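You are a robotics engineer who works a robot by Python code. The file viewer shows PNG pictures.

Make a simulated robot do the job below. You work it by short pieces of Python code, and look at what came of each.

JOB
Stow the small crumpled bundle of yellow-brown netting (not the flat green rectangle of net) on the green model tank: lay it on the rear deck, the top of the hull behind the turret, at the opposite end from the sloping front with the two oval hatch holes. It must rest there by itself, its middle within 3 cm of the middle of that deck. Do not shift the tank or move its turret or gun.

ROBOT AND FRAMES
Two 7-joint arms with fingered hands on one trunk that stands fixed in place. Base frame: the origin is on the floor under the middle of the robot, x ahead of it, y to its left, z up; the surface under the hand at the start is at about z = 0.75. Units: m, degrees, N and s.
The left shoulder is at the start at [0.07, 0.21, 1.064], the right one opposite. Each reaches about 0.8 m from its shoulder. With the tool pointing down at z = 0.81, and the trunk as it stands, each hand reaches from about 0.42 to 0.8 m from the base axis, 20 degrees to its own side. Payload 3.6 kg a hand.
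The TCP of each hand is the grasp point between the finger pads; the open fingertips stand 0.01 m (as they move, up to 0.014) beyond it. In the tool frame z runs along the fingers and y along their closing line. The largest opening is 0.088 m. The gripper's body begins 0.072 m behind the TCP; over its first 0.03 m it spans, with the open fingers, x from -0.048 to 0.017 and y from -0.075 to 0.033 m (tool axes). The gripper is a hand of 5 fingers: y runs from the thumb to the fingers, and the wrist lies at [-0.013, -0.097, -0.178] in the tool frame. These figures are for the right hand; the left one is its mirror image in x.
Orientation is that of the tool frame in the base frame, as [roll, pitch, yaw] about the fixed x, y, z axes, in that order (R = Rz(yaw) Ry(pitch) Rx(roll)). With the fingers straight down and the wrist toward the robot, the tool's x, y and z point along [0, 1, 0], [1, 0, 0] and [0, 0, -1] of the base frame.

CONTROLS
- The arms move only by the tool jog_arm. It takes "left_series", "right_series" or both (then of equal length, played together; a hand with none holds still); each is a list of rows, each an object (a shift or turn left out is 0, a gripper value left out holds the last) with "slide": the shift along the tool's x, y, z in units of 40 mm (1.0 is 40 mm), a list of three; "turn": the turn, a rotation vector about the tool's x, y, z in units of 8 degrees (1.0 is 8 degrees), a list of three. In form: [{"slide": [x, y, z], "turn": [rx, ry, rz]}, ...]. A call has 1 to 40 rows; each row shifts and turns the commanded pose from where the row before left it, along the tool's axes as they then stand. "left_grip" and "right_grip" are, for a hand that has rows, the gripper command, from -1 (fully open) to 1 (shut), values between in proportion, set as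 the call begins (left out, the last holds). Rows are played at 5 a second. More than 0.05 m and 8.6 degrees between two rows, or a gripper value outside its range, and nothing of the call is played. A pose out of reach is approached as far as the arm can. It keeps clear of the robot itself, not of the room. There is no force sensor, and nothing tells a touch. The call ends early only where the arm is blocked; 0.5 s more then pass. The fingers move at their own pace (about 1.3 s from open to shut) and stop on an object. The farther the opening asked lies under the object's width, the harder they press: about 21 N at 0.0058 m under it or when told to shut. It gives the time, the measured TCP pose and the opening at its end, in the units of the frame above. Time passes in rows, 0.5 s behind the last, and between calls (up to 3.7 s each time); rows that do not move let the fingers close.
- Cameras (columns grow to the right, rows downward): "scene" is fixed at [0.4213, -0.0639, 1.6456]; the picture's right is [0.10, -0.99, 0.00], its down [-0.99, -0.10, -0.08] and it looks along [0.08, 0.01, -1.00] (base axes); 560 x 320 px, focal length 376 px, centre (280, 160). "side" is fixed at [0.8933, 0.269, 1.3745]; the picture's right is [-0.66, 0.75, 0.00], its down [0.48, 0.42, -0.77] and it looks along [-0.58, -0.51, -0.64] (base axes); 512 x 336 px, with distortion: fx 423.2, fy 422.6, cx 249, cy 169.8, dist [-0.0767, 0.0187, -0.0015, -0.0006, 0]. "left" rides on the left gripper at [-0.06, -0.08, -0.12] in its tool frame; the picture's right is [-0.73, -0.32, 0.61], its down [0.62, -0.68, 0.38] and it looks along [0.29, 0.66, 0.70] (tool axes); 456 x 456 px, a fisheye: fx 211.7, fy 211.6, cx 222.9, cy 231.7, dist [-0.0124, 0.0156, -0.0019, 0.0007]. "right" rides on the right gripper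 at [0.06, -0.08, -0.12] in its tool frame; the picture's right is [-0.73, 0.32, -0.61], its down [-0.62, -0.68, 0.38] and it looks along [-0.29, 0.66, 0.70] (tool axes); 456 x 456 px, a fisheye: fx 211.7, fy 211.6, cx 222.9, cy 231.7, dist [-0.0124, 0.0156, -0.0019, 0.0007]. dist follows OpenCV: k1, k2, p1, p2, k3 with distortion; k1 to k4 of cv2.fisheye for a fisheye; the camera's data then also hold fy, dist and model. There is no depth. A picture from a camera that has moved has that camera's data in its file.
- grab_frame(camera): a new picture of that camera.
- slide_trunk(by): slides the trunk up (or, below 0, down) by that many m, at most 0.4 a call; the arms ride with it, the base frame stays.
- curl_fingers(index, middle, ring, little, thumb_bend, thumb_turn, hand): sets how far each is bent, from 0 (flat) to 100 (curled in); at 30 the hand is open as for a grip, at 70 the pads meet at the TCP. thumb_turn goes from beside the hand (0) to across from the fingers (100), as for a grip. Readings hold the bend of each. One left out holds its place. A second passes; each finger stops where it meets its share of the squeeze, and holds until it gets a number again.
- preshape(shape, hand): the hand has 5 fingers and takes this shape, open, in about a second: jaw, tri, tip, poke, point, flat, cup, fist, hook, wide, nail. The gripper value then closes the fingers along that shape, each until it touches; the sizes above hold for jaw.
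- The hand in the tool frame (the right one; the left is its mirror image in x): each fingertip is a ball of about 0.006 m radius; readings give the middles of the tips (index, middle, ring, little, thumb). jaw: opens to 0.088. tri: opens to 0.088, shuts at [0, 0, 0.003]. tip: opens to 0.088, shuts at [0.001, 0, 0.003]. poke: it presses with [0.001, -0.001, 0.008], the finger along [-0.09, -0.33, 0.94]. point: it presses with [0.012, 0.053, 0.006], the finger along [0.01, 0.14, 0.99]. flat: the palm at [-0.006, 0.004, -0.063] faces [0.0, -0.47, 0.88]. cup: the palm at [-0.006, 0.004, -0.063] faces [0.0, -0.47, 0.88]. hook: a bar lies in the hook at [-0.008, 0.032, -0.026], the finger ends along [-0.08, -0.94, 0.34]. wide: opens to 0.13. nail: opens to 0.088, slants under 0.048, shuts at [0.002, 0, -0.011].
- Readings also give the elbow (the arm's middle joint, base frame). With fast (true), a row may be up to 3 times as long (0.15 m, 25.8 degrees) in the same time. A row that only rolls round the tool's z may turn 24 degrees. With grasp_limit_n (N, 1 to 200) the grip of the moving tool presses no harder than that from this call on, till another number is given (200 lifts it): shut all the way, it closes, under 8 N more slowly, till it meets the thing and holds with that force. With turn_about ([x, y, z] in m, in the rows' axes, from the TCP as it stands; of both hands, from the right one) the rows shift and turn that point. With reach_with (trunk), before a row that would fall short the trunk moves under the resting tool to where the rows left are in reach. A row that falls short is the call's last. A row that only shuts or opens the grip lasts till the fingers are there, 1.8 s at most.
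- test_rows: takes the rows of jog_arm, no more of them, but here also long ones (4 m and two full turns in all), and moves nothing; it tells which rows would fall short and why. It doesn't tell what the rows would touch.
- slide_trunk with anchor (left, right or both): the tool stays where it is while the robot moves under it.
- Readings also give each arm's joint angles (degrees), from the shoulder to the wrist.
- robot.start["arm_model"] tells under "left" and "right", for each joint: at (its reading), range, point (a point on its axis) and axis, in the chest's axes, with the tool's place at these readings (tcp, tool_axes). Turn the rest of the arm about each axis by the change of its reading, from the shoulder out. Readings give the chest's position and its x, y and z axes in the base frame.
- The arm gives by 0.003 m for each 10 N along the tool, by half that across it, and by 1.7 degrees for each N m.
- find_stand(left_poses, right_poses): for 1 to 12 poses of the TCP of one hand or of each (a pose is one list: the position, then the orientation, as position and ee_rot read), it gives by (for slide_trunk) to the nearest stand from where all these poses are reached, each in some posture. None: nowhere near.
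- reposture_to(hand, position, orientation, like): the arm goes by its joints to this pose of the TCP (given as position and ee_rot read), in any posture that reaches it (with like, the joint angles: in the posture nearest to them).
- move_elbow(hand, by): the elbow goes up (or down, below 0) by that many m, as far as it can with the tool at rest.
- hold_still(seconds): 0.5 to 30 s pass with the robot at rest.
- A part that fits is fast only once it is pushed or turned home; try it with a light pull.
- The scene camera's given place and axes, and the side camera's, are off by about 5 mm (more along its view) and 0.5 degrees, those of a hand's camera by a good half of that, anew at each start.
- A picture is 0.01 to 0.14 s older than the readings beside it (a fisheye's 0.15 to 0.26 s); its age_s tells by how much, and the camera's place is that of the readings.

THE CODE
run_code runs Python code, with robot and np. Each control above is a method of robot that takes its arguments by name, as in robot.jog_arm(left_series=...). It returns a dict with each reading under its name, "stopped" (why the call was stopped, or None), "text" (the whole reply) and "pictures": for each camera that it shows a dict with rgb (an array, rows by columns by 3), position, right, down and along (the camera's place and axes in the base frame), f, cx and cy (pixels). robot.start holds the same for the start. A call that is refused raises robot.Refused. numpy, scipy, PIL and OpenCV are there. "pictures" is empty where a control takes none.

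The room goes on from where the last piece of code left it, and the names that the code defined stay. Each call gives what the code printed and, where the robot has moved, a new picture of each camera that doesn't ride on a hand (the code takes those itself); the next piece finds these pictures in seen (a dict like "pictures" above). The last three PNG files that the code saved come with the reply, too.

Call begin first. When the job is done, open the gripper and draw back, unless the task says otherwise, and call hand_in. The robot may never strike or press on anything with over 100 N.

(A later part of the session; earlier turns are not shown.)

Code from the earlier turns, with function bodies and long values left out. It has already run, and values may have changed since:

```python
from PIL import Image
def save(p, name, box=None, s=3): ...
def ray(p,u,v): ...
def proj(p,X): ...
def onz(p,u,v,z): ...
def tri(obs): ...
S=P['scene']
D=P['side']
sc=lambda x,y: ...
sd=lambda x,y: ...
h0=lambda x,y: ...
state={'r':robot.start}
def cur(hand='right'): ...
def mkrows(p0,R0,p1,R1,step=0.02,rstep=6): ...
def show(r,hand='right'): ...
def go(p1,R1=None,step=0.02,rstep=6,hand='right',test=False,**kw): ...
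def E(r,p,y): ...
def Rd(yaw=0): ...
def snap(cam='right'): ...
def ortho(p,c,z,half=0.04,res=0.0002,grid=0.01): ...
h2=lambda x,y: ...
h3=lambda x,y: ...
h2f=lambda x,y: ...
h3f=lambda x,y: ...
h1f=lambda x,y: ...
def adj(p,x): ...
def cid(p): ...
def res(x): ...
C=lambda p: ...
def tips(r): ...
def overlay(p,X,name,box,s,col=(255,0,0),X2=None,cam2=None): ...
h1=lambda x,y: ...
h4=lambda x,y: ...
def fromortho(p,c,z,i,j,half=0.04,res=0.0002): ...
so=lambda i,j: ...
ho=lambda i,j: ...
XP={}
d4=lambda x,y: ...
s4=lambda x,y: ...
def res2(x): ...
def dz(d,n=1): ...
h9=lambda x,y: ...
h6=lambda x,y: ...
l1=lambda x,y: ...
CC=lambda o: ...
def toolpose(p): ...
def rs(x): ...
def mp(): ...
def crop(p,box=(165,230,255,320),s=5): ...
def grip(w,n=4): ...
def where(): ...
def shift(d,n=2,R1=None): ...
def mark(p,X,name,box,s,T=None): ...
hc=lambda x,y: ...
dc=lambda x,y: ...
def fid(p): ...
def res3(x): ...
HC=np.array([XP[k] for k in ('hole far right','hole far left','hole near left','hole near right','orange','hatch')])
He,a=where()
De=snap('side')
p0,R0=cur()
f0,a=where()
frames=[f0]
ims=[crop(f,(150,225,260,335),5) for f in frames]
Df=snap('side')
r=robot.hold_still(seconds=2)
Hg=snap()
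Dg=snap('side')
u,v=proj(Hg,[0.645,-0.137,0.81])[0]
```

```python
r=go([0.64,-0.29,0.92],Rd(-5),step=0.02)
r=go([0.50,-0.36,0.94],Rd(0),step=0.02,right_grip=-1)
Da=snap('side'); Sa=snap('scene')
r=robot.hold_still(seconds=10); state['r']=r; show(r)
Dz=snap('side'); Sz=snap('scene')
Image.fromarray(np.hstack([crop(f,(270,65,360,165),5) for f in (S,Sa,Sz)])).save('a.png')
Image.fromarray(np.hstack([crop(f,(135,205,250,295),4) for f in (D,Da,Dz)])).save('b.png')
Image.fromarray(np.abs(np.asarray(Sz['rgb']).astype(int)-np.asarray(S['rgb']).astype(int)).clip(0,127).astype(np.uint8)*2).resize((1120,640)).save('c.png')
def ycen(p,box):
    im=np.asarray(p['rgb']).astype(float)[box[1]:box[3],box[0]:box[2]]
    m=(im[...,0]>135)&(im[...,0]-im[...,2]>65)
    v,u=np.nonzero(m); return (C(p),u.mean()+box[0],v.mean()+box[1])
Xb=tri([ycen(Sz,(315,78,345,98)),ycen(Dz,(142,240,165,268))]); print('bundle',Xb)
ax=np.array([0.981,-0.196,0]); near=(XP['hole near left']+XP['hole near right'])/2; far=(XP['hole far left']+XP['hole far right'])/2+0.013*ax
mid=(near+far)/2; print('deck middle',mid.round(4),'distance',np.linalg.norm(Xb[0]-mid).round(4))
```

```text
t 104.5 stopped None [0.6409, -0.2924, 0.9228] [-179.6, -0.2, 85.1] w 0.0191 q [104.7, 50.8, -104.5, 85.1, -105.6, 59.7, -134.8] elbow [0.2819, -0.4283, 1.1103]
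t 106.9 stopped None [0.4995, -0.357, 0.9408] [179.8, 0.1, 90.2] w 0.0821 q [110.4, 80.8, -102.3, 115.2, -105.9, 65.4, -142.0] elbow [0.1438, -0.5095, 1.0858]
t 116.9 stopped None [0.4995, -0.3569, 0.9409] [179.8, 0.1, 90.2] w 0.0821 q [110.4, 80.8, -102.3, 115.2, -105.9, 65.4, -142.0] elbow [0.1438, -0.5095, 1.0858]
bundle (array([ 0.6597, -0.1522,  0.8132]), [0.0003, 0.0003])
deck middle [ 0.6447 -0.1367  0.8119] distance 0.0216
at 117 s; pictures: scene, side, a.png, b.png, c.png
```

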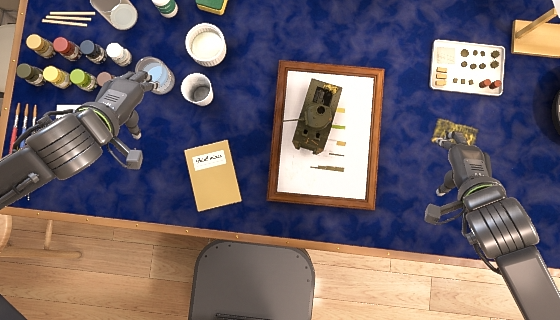

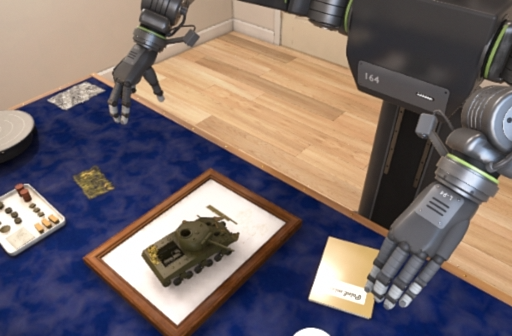

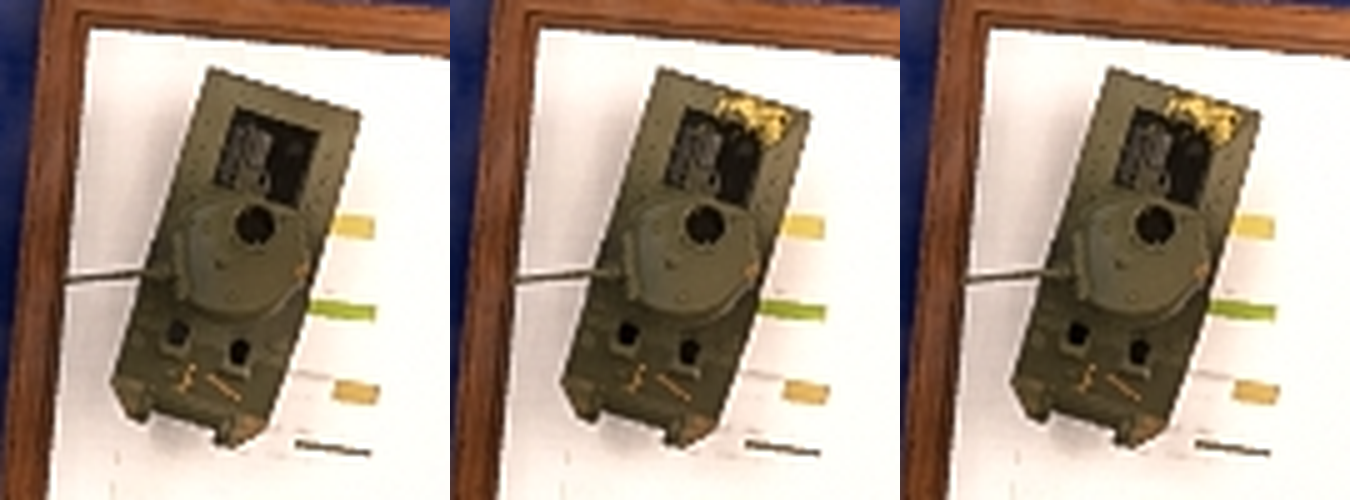

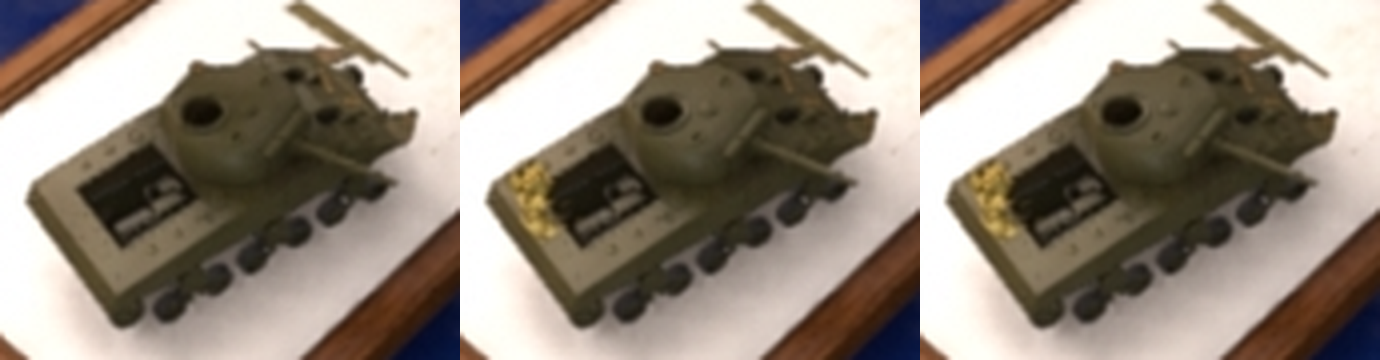

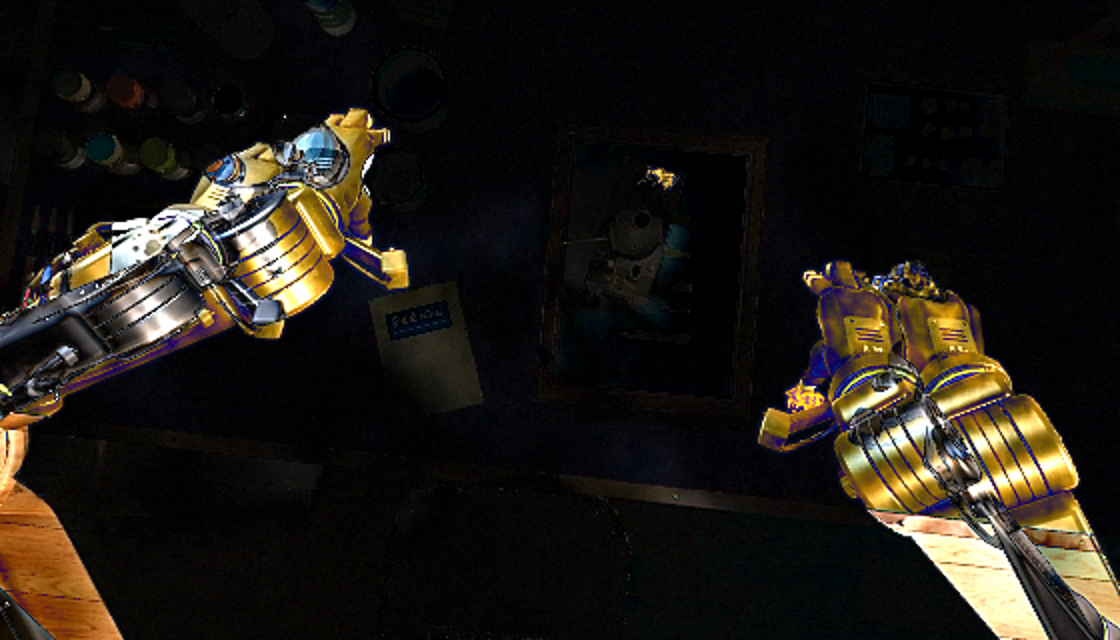

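Request:
hand_in()

```text
Handed in.
```

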